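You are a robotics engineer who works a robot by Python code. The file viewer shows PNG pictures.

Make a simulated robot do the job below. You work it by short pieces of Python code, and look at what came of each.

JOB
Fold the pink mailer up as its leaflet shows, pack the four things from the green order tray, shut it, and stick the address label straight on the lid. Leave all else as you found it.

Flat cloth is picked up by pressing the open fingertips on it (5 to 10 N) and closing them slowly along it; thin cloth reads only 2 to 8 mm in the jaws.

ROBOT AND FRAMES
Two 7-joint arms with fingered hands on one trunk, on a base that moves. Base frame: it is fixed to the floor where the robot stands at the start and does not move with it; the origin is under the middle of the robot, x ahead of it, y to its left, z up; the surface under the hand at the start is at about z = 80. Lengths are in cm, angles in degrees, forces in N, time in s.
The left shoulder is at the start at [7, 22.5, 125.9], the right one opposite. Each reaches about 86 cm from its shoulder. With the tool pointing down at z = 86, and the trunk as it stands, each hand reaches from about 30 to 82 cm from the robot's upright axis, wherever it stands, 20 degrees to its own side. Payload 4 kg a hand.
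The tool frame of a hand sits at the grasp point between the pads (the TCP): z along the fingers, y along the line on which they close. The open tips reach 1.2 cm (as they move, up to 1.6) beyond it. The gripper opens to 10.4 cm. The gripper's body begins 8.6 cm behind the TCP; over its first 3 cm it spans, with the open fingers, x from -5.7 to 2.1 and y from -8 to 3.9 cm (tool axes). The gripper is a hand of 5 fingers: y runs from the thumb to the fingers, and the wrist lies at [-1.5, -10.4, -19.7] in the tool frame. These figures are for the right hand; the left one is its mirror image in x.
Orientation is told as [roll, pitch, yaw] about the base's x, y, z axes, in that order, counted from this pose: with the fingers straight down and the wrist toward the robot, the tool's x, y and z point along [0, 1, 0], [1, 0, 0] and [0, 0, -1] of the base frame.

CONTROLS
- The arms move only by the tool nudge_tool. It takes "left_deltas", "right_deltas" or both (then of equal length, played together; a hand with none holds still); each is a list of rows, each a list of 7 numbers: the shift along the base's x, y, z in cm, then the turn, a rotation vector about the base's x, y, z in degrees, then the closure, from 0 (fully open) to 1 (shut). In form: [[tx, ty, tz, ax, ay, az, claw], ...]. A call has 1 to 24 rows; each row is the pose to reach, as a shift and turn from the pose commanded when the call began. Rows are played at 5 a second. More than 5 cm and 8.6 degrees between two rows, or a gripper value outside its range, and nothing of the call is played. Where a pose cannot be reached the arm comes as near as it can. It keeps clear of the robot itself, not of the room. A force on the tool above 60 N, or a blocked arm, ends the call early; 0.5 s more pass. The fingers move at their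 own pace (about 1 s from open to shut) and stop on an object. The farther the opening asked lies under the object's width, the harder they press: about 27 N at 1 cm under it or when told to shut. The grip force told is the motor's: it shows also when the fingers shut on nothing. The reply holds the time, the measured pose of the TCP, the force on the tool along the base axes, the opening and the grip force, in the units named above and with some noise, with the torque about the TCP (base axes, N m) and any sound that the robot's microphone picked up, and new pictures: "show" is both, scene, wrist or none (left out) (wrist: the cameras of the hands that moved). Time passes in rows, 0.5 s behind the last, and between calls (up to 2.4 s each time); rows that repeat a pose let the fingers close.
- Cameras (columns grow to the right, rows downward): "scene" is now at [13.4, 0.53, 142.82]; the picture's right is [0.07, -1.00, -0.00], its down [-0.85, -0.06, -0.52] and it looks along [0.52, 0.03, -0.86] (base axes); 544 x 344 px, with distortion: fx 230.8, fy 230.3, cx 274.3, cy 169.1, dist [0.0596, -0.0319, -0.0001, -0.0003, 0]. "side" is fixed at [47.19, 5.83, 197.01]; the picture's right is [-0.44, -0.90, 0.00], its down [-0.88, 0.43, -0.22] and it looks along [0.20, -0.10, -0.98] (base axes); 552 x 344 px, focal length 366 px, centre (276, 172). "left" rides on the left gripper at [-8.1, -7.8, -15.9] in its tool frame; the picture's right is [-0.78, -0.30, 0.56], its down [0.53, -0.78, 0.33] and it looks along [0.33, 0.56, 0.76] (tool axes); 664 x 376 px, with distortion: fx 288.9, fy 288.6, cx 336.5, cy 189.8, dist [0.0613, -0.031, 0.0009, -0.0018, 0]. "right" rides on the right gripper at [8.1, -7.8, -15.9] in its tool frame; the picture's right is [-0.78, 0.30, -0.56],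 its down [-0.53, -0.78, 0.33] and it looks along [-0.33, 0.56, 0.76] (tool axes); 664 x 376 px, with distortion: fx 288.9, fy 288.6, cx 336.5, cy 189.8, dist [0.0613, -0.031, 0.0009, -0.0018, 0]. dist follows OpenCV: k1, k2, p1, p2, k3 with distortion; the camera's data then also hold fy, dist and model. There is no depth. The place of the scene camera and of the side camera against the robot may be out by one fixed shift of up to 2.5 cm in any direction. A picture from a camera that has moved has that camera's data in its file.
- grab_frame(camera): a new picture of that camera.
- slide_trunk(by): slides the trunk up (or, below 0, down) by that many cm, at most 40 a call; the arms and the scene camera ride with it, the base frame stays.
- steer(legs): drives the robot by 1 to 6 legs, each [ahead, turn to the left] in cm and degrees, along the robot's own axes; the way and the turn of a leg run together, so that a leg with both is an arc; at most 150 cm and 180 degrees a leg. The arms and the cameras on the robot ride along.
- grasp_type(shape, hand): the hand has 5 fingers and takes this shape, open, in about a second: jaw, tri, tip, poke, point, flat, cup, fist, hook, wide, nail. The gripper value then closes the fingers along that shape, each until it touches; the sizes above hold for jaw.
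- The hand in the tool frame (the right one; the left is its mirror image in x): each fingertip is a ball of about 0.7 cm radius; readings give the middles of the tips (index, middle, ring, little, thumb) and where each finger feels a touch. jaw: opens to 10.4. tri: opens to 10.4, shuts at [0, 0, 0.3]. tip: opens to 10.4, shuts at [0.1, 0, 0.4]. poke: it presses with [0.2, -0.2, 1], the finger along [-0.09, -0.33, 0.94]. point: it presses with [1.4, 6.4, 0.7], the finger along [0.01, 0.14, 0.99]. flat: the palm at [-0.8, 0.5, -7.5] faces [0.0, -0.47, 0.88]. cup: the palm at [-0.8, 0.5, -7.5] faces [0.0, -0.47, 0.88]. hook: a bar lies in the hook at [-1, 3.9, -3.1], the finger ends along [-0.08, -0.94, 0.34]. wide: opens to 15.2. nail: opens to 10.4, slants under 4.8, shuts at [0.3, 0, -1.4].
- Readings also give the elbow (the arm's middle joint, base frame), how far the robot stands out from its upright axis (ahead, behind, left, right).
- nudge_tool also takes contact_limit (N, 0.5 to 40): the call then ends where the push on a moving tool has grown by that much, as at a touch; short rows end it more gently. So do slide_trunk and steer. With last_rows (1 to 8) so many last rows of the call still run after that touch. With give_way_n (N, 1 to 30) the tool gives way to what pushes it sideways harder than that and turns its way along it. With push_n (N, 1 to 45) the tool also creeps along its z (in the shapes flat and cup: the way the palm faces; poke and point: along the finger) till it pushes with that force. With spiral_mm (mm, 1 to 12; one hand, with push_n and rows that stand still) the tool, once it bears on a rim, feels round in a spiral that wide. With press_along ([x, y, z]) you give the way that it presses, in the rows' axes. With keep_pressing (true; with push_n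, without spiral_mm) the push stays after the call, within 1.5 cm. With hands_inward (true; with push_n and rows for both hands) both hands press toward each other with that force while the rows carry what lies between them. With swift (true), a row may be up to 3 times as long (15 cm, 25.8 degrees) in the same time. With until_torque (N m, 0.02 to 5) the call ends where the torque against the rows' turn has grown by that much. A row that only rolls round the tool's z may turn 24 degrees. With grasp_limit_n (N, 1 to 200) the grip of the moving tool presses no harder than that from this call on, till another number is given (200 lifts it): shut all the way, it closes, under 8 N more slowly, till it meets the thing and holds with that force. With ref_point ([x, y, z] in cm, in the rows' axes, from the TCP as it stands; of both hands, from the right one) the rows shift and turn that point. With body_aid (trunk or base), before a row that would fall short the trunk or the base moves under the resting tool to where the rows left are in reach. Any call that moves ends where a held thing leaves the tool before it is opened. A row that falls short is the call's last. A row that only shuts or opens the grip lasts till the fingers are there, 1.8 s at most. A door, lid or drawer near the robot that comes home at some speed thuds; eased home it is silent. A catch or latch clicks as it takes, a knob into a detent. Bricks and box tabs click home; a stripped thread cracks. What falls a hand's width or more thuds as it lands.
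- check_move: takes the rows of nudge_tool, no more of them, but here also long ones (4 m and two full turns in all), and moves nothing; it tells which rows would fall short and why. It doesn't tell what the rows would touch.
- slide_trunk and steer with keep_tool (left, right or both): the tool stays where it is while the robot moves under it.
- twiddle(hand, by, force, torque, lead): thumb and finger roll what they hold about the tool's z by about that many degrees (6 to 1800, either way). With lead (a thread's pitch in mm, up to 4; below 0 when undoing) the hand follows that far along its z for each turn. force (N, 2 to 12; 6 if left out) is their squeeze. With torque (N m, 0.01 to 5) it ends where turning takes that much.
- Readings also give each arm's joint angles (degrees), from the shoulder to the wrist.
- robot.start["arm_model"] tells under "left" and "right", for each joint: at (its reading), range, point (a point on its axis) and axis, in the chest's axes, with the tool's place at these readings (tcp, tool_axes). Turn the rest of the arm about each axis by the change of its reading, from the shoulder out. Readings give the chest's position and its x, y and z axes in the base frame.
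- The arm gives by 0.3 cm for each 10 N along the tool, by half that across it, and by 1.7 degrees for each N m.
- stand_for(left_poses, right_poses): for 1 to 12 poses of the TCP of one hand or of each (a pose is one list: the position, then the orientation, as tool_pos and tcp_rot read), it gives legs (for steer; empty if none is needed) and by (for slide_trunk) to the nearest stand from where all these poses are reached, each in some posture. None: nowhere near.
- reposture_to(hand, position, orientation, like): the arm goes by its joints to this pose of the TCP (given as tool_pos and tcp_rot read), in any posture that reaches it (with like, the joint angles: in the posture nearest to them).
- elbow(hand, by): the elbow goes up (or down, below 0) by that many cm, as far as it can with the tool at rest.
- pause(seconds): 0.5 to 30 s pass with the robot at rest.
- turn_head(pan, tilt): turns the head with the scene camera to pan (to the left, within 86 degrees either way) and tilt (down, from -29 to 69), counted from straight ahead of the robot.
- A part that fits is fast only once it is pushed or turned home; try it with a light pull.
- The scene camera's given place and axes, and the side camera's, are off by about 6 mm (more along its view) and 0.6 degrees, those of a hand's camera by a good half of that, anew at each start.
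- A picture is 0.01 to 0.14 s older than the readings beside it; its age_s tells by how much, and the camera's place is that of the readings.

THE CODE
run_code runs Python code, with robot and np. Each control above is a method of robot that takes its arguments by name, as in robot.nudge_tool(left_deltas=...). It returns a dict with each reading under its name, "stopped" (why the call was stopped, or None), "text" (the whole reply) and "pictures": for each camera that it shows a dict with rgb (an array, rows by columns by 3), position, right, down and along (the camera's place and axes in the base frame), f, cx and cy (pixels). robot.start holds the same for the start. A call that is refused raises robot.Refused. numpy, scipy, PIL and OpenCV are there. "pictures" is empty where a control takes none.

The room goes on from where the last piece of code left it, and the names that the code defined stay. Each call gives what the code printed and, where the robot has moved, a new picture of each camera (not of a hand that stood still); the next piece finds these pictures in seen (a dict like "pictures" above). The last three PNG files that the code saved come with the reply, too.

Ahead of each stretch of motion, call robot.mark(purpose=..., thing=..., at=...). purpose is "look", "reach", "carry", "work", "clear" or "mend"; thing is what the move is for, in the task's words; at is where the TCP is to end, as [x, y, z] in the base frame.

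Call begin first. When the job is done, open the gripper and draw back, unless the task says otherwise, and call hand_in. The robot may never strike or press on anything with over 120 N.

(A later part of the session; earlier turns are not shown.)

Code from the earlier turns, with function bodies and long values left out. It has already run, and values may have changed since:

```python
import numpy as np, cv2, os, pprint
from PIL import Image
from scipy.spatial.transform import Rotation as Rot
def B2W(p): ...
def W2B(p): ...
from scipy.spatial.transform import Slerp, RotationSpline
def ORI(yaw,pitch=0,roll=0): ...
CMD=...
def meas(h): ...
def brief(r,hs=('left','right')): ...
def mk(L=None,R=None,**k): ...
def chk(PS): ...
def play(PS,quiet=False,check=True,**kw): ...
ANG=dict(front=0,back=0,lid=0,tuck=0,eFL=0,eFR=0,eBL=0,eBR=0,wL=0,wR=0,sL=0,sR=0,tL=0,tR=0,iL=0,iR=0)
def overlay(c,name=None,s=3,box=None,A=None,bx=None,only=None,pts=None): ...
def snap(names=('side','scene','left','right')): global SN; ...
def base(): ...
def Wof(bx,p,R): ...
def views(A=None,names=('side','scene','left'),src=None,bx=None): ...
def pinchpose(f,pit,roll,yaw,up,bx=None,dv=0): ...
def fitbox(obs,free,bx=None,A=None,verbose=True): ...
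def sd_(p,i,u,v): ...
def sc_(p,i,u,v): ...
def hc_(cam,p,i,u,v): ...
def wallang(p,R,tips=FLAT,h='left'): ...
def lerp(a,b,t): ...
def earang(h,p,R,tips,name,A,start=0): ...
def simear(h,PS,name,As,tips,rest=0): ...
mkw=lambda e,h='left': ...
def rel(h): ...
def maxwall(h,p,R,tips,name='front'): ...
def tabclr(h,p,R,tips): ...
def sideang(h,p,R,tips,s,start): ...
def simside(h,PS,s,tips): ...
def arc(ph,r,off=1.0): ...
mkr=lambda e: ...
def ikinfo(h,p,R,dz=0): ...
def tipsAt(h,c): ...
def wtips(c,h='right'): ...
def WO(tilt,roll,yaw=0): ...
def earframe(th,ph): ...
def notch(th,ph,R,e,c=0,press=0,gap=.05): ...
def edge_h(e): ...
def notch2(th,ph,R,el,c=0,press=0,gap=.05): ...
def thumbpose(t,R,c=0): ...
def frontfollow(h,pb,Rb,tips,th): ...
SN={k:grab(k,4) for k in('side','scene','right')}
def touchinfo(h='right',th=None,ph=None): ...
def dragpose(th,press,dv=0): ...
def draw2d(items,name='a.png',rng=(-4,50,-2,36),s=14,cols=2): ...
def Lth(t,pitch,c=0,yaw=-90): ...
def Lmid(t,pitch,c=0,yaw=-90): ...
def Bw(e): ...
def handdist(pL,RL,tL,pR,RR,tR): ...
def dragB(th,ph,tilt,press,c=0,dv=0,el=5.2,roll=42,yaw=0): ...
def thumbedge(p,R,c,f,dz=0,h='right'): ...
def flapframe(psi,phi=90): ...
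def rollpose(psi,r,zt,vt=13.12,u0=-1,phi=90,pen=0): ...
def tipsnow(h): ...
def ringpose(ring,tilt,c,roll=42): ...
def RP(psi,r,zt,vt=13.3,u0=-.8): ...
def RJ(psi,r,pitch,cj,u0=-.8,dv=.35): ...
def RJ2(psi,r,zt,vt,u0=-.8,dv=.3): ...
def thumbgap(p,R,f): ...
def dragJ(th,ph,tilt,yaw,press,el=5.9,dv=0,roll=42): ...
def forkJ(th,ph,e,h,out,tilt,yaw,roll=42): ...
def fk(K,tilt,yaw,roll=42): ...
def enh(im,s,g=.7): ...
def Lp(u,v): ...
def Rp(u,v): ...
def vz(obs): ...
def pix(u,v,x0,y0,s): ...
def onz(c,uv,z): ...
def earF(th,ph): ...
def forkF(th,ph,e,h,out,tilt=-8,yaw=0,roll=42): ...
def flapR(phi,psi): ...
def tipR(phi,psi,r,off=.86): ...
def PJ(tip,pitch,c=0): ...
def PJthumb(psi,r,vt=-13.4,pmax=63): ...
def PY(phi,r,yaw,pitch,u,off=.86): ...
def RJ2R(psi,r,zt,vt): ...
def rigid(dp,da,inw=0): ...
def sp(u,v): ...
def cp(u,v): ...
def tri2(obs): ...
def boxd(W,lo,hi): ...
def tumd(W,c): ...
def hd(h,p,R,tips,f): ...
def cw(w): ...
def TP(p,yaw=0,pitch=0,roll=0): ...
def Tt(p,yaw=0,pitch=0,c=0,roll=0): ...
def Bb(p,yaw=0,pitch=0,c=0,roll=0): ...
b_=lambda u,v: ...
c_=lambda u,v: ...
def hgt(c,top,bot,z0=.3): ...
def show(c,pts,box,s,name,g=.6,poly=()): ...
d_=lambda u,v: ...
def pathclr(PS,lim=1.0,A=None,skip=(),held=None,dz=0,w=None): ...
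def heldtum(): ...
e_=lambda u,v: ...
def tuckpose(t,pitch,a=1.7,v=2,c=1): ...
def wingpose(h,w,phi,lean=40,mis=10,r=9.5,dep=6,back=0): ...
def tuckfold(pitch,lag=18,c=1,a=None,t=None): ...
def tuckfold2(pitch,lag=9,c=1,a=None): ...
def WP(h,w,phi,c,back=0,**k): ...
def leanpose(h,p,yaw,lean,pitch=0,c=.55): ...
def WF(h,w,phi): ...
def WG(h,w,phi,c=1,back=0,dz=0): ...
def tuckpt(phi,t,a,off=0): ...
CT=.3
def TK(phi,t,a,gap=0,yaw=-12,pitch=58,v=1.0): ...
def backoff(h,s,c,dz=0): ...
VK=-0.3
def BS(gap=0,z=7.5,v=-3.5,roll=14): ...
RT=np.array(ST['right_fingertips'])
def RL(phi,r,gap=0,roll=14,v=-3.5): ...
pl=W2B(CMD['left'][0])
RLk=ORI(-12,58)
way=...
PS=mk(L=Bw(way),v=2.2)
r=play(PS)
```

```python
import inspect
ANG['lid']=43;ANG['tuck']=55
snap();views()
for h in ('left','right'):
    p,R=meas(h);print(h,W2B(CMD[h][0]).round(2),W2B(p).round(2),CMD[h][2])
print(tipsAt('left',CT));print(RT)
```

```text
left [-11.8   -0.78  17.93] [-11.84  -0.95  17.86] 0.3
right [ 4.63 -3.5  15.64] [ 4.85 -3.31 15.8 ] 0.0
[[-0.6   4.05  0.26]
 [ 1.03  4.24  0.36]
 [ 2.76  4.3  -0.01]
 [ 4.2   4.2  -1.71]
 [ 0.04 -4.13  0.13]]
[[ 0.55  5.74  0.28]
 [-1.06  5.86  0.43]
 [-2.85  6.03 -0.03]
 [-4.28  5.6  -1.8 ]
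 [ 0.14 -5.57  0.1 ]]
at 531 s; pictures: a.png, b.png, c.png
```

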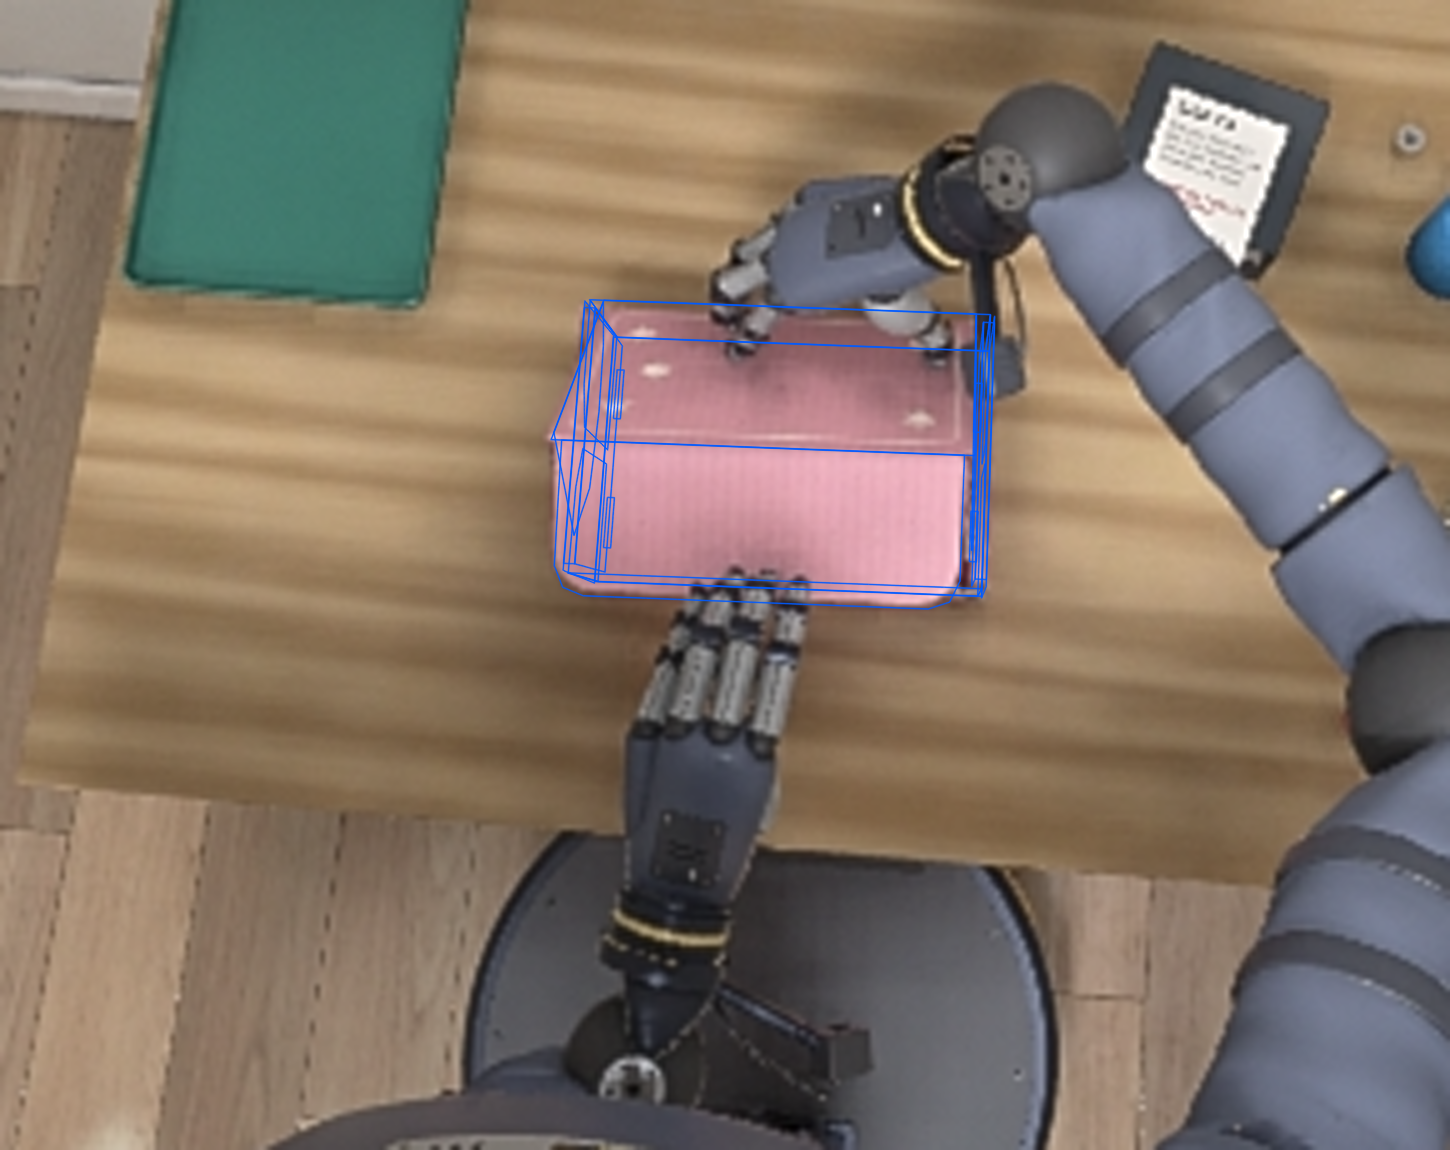

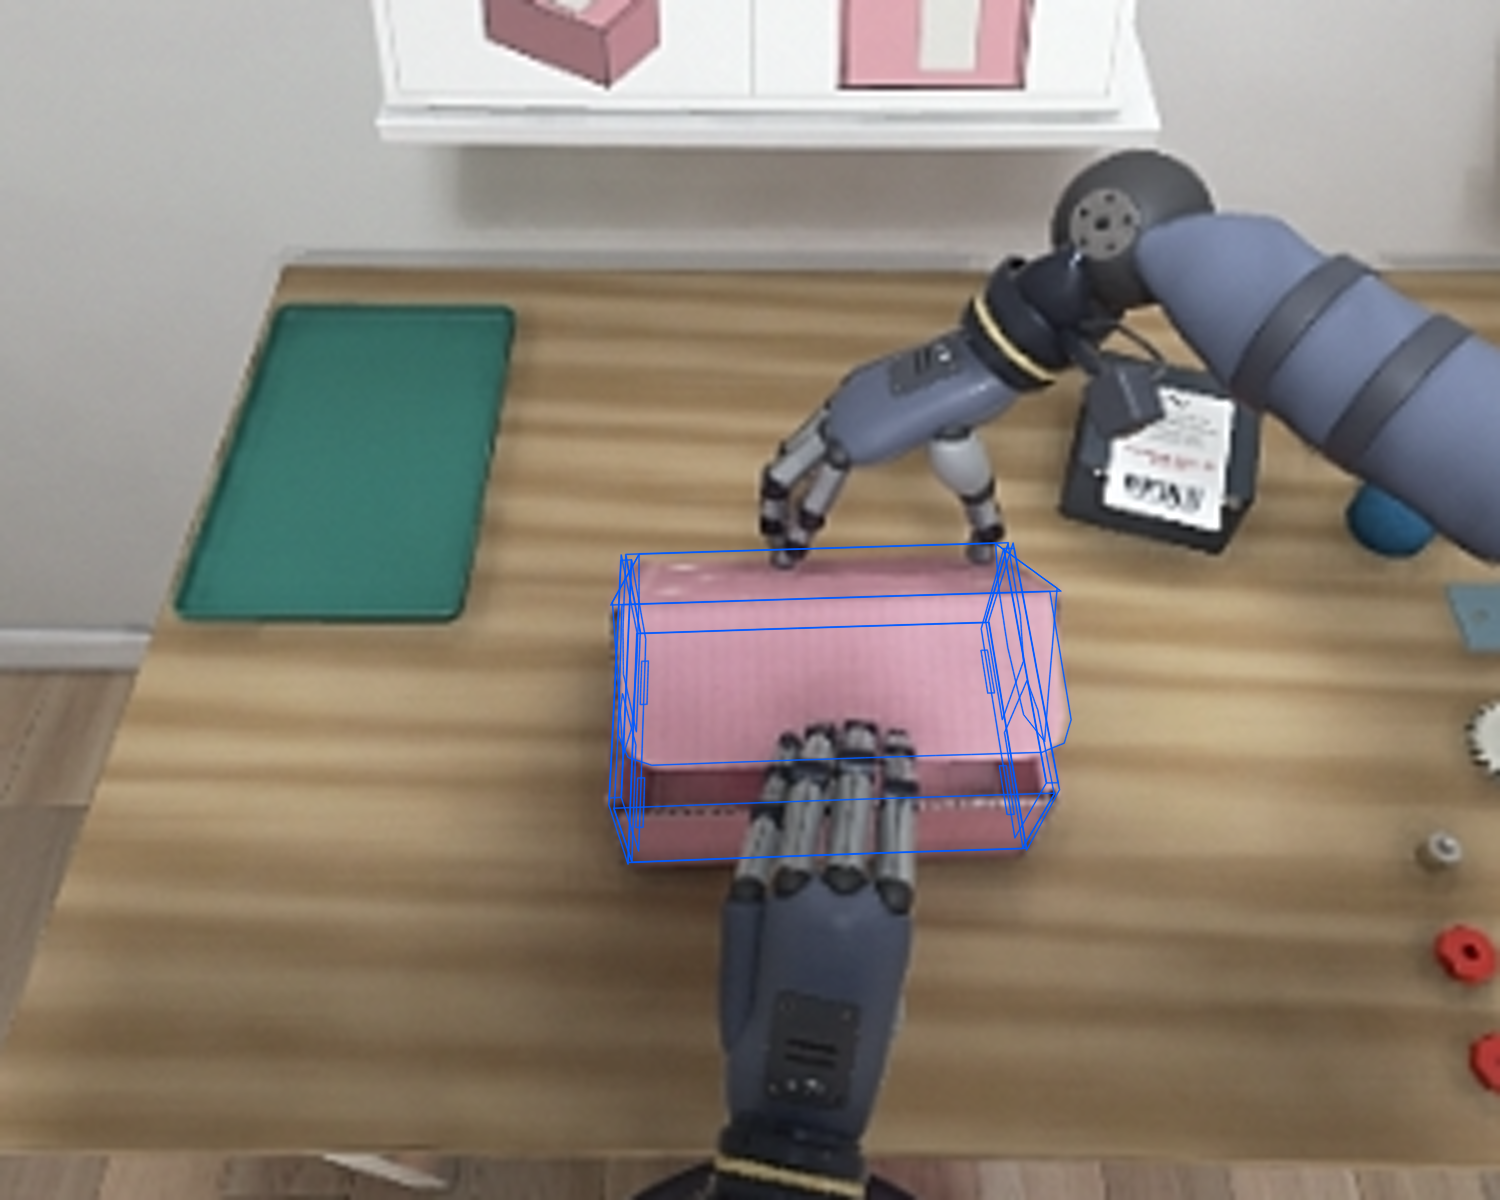

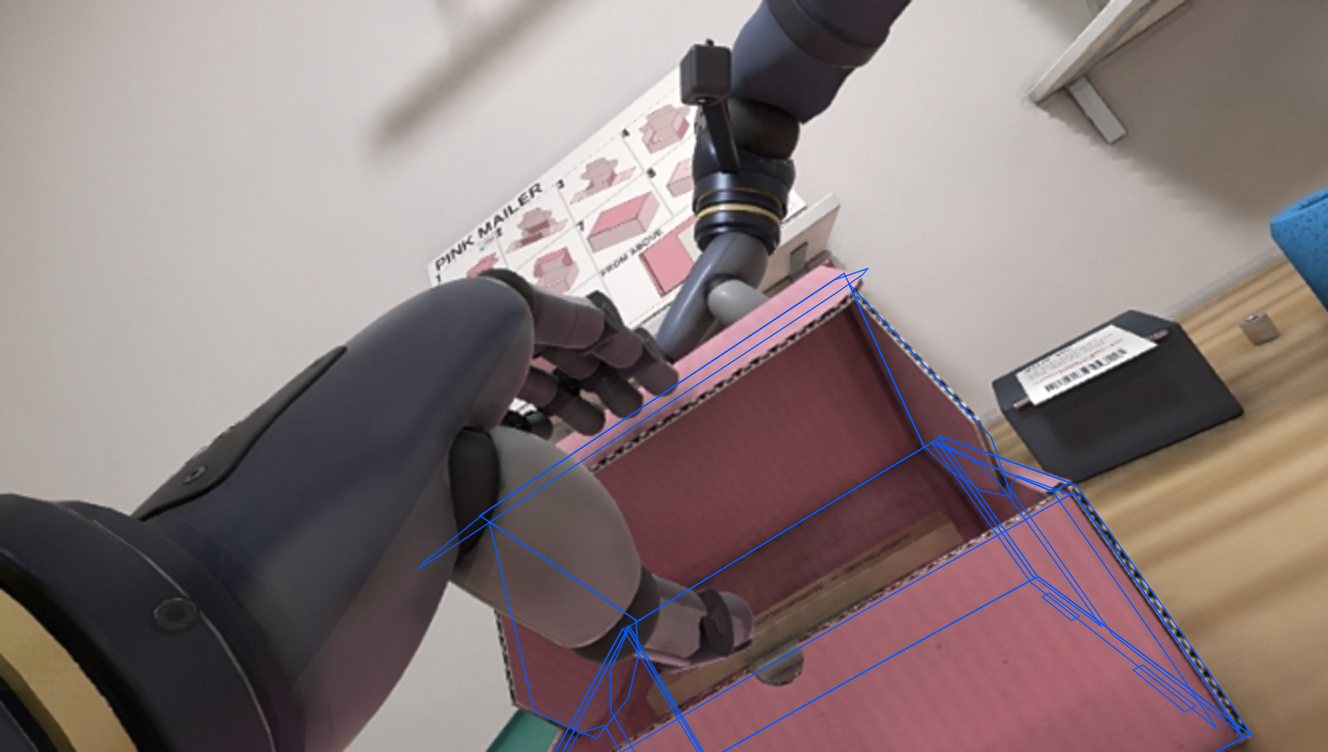

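```python
for ph,t,a in [(50,55,5.6),(50,75,5.4),(50,92,5.2),(50,111,5.0),(55,112,5),(60,111,5),(64,108,4.7),(67,105,4.3)]:
    p,R,c=TK(ph,t,a,v=VK);T=tipsAt('left',CT)@R.T+p
    tip=tuckpt(ph,t,8.05,0)[0];C=tuckpt(ph,t,0)[0]
    print(ph,t,a,'tcp',p.round(1),'mid tip',T[1].round(1),'thumb',T[4].round(1),'tuck tip',tip.round(1),'crease',C.round(1))
for ph in (47,50,55,60,66,75,85,90):
    p,R,c=RL(ph,7,-.3);T=RT@R.T+p;print(ph,p.round(1),T[0].round(1),T[1].round(1),T[4].round(1))
PA=mk(L=Bw([TK(50,58,5.5,gap=.3,v=VK)]),R=Bw([RL(50,6.7,-.3)]),v=1.5)
chk(PA)
```

```text
50 55 5.6 tcp [-11.7  -0.8  16.3] mid tip [-9.  -0.3 19.8] thumb [-13.7  -0.3  12.8] tuck tip [-11.2  18.4] crease [-3.3 20.3]
50 75 5.4 tcp [-11.   -0.8  14.6] mid tip [-8.3 -0.3 18. ] thumb [-13.   -0.3  11. ] tuck tip [-10.   15.8] crease [-3.3 20.3]
50 92 5.2 tcp [-10.   -0.8  13.4] mid tip [-7.3 -0.3 16.8] thumb [-12.   -0.3   9.8] tuck tip [-8.4 14. ] crease [-3.3 20.3]
50 111 5.0 tcp [-8.6 -0.8 12.5] mid tip [-5.9 -0.3 15.9] thumb [-10.6  -0.3   8.9] tuck tip [-6.1 12.7] crease [-3.3 20.3]
55 112 5 tcp [-8.9 -0.8 11.2] mid tip [-6.2 -0.3 14.6] thumb [-11.   -0.3   7.6] tuck tip [-6.2 11.4] crease [-4.2 19.2]
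60 111 5 tcp [-9.4 -0.8 10. ] mid tip [-6.7 -0.3 13.4] thumb [-11.4  -0.3   6.4] tuck tip [-6.3 10.2] crease [-4.9 18.1]
64 108 4.7 tcp [-9.8 -0.8  9.3] mid tip [-7.1 -0.3 12.7] thumb [-11.8  -0.3   5.7] tuck tip [-6.7  9.2] crease [-5.4 17.2]
67 105 4.3 tcp [-10.1  -0.8   9. ] mid tip [-7.3 -0.3 12.4] thumb [-12.1  -0.3   5.4] tuck tip [-7.1  8.5] crease [-5.8 16.5]
47 [ 4.  -3.5 15.7] [ 3.7  2.3 15.5] [ 5.2  2.3 15. ] [ 3.5 -9.1 15.6]
50 [ 3.7 -3.5 15.4] [ 3.4  2.3 15.3] [ 4.9  2.3 14.7] [ 3.2 -9.1 15.4]
55 [ 3.2 -3.5 15. ] [ 2.9  2.3 14.8] [ 4.5  2.3 14.3] [ 2.8 -9.1 14.9]
60 [ 2.9 -3.5 14.5] [ 2.6  2.3 14.3] [ 4.1  2.3 13.8] [ 2.4 -9.1 14.4]
66 [ 2.4 -3.5 13.9] [ 2.1  2.3 13.7] [ 3.7  2.3 13.2] [ 2.  -9.1 13.8]
75 [ 2.  -3.5 13. ] [ 1.7  2.3 12.8] [ 3.2  2.3 12.3] [ 1.5 -9.1 12.9]
85 [ 1.7 -3.5 12.1] [ 1.4  2.3 12. ] [ 2.9  2.3 11.4] [ 1.2 -9.1 12. ]
90 [ 1.5 -3.5 11.6] [ 1.2  2.3 11.5] [ 2.8  2.3 11. ] [ 1.1 -9.1 11.6]
3 rows: every row is in reach
at 533 s; pictures: scene, side
```

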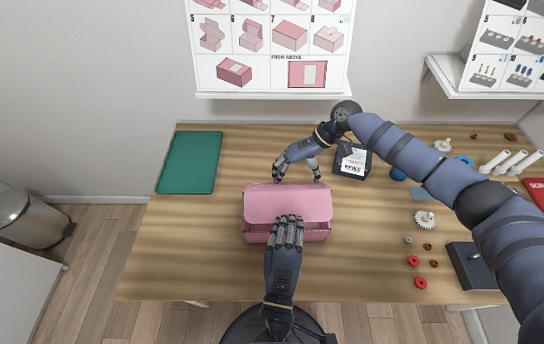

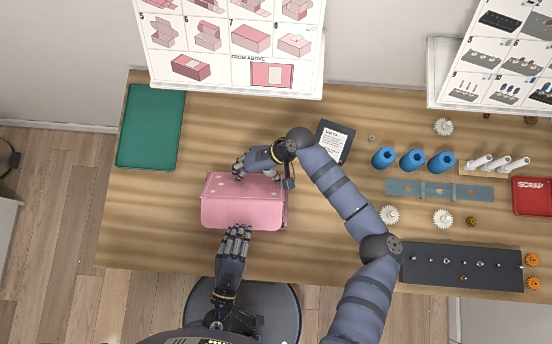

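```python
seq=[(50,58,5.5,.3),(50.5,68,5.4,.1),(51,80,5.3,0),(51.5,92,5.1,0),(52,102,5.0,0),(53,110,4.9,0)]
PL=[];PR=[]
def lin(h,e,n):
    # n poses from last pose to e
    p0,R0,c0=(PL if h=='left' else PR)[-1] if (PL if h=='left' else PR) else CMD[h]
    sl=Slerp([0,1],Rot.from_matrix([R0,e[1]])) if 'Rot' in globals() else None
    return [(p0+(e[0]-p0)*f,sl(f).as_matrix() if sl else e[1],c0+(e[2]-c0)*f) for f in np.arange(1,n+1)/n]
from scipy.spatial.transform import Rotation as Rot
for i,(ph,t,a,g) in enumerate(seq):
    n=3 if i==0 else 2 if i==5 else 1
    PL+=lin('left',Bw([TK(ph,t,a,gap=g,v=VK)])[0],n);PR+=lin('right',Bw([RL(ph,6.7,-.3)])[0],n)
PS={'left':PL,'right':PR}
robot.mark(purpose='work',thing='tuck flap of the pink mailer',at=PL[-1][0].tolist())
r=play(PS,contact_limit=12)
touchinfo('left');touchinfo('right')
ANG['lid']=53;ANG['tuck']=110
snap();views()
```

```text
9 rows: every row is in reach
 > left_touch: [-, [1.62, 4.33, 1.23], -, -, -]
 > right_touch: [[0.94, 5.64, 0.93], -, -, -, [0.53, -6.13, 0.8]]
 > left joints allow a turn about the tool's z of: [50.0, -50.0]
 > right joints allow a turn about the tool's z of: [210.0, -110.0]
left pos [57.37, 9.51, 91.97] B [-9.1 -1.  11.9] rot [0.5, -58.5, -40.4] F [-3.1, 1.7, 2.1] w 7.44 g 0.1 q [-16, 10, -56, 94, 64, 51, -69]
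right pos [67.66, 1.17, 95.28] B [ 3.9 -3.5 15.2] rot [13.8, 0.2, 59.1] F [0.9, -1.4, 2.2] w 9.14 g 0.1 q [52, 28, -63, 78, 93, -73, -48]
middle [1.62, 4.33, 1.23] box [-5.56 -0.09 14.93] 
F box [-3.5  0.   2.1]
index [0.94, 5.64, 0.93] box [ 3.01  2.2  14.48] 
thumb [0.53, -6.13, 0.8] box [ 2.87 -9.58 14.55] 
F box [ 1.5 -0.8  2.2]
at 538 s; pictures: scene, right, left, side, a.png, b.png, c.png
```

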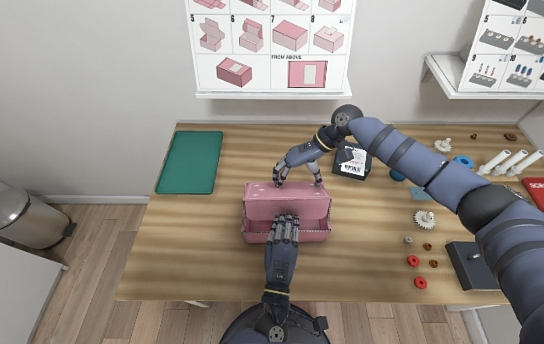

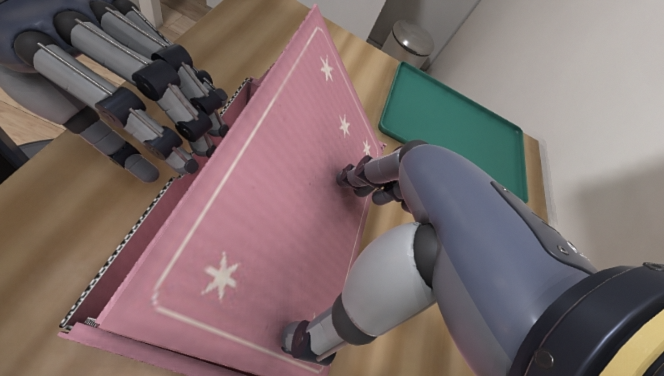

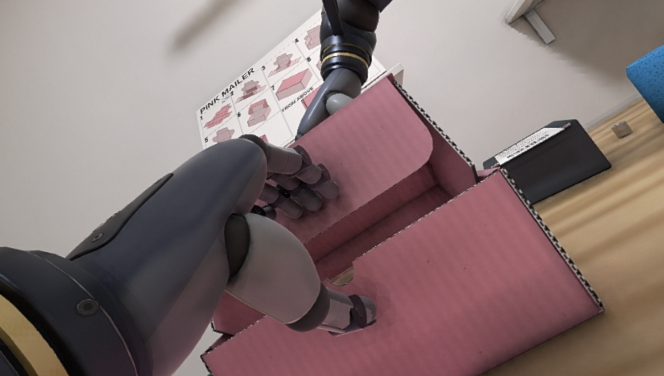

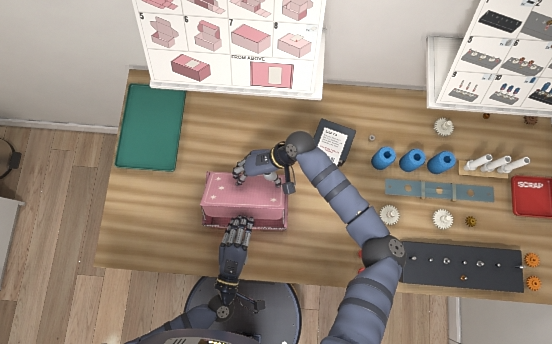

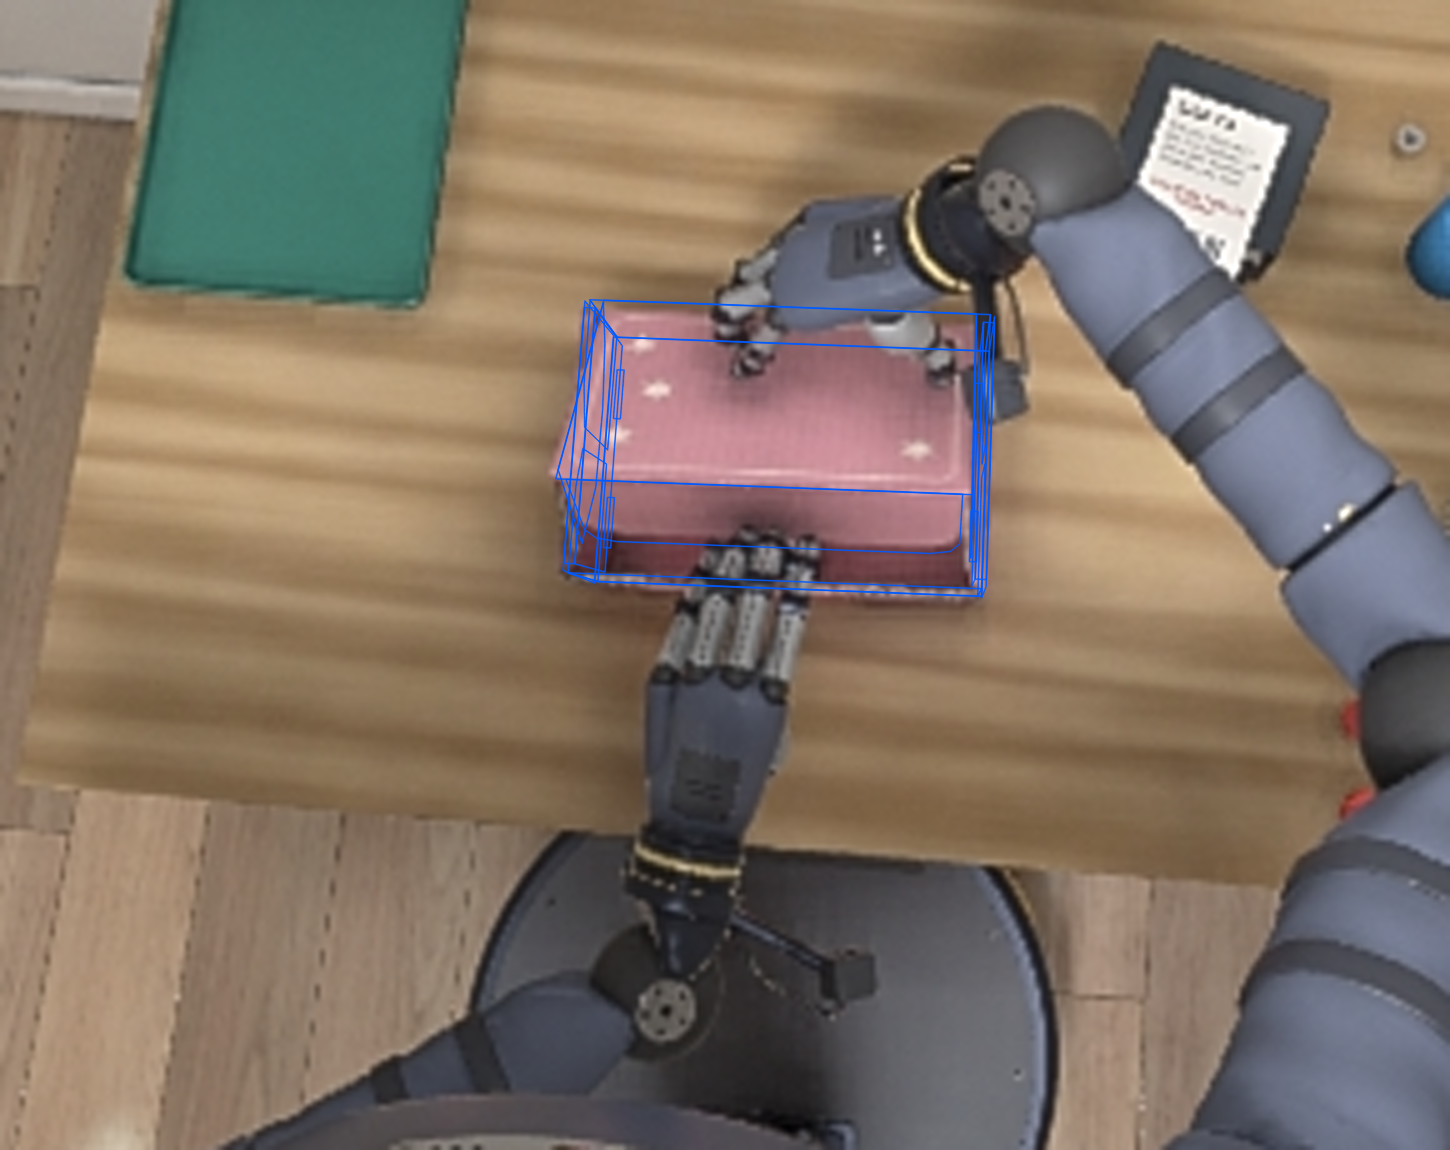

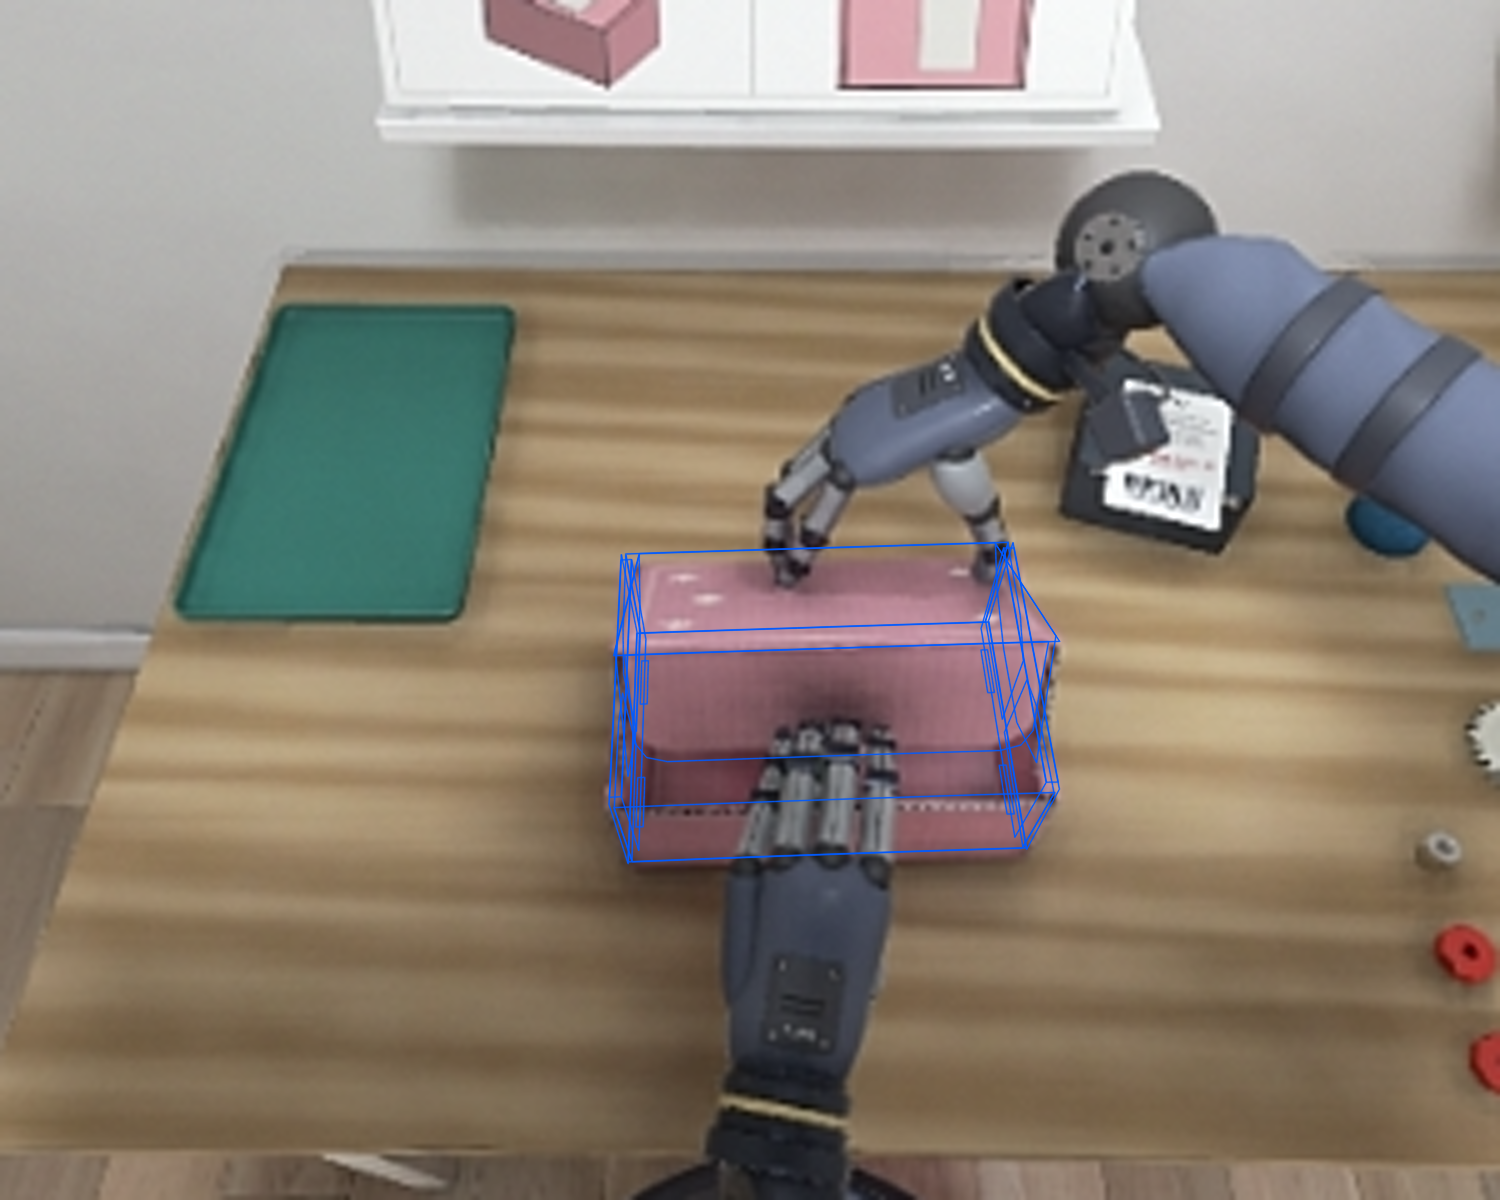

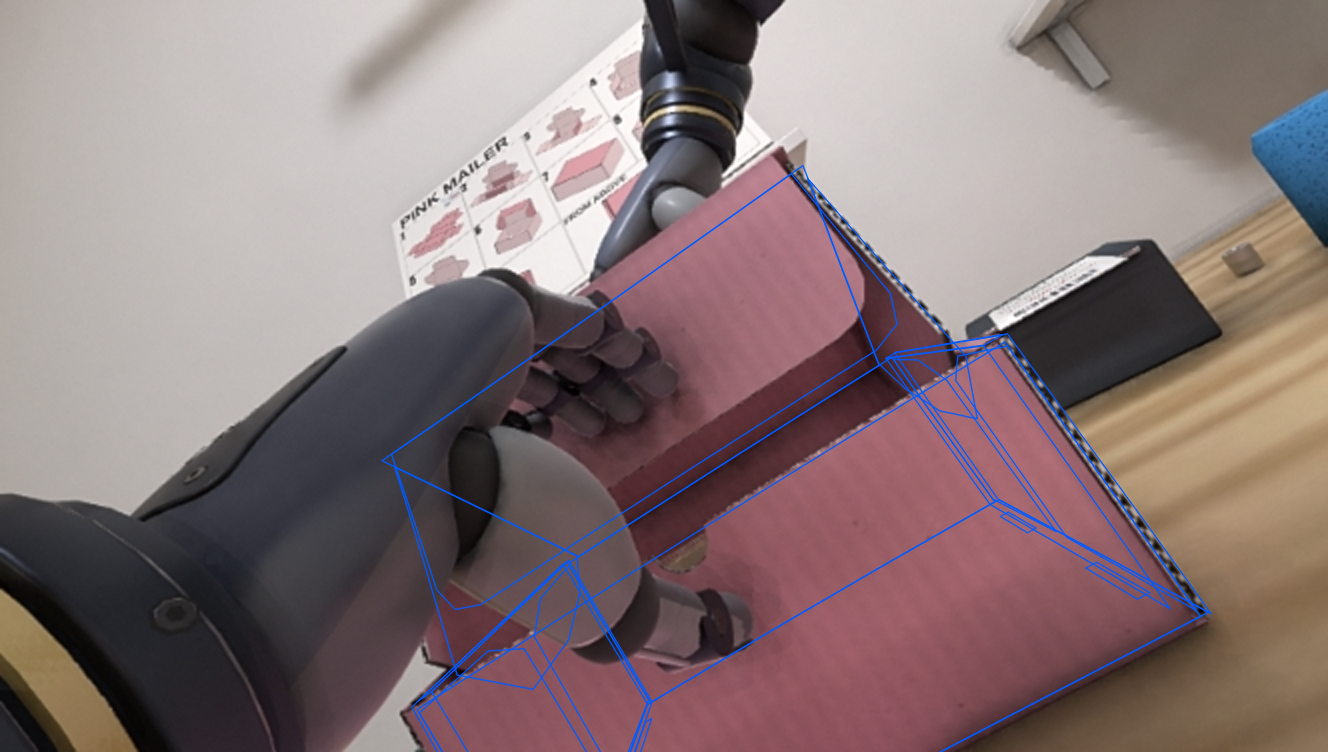

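```python
seq=[(53,110,5.6),(56,110,5.4),(59,110,5.2),(62,109,4.9),(65,107,4.7),(67.5,104.5,4.5)]
PL=[];PR=[]
for i,(ph,t,a) in enumerate(seq):
    PL+=lin('left',Bw([TK(ph,t,a,v=VK)])[0],1);PR+=lin('right',Bw([RL(ph+3.3,6.7,-.3)])[0],1)
PS={'left':PL,'right':PR}
for e in PL: print(W2B(e[0]).round(2))
robot.mark(purpose='work',thing='lid of the pink mailer',at=PR[-1][0].tolist())
r=play(PS,contact_limit=10)
touchinfo('left');touchinfo('right')
ANG['lid']=67.5;ANG['tuck']=104.5
snap();views()
```

```text
[-9.11 -0.78 11.19]
[-9.28 -0.78 10.62]
[-9.43 -0.78 10.05]
[-9.63 -0.78  9.59]
[-9.89 -0.78  9.06]
[-10.14  -0.78   8.65]
6 rows: every row is in reach
 > left_touch: [-, [1.59, 4.39, 1.22], [3.06, 4.38, 0.76], -, -]
 > right_touch: [[0.75, 5.84, 0.86], -, -, -, [0.35, -6.19, 0.85]]
 > left joints allow a turn about the tool's z of: [250.0, -50.0]
 > right joints allow a turn about the tool's z of: [210.0, -120.0]
left pos [56.4, 10.07, 88.69] B [-10.3  -0.9   8.6] rot [0.3, -58.4, -40.3] F [-3.1, 0.6, -1.4] w 7.47 g 0.0 q [-15, 9, -58, 87, 61, 55, -64]
right pos [66.78, 1.81, 93.66] B [ 2.8 -3.3 13.6] rot [13.8, 0.5, 59.2] F [2.7, -1.9, 6.0] w 9.09 g 0.1 q [50, 29, -64, 79, 92, -72, -48]
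middle [1.59, 4.39, 1.22] box [-6.66 -0.09 11.69] 
ring [3.06, 4.38, 0.76] box [-6.74  1.43 11.93] 
F box [-3.  -0.9 -1.4]
index [0.75, 5.84, 0.86] box [ 2.14  2.53 12.85] 
thumb [0.35, -6.19, 0.85] box [ 1.96 -9.5  12.87] 
F box [ 3.3 -0.4  6. ]
at 540 s; pictures: scene, right, left, side, a.png, b.png, c.png
```

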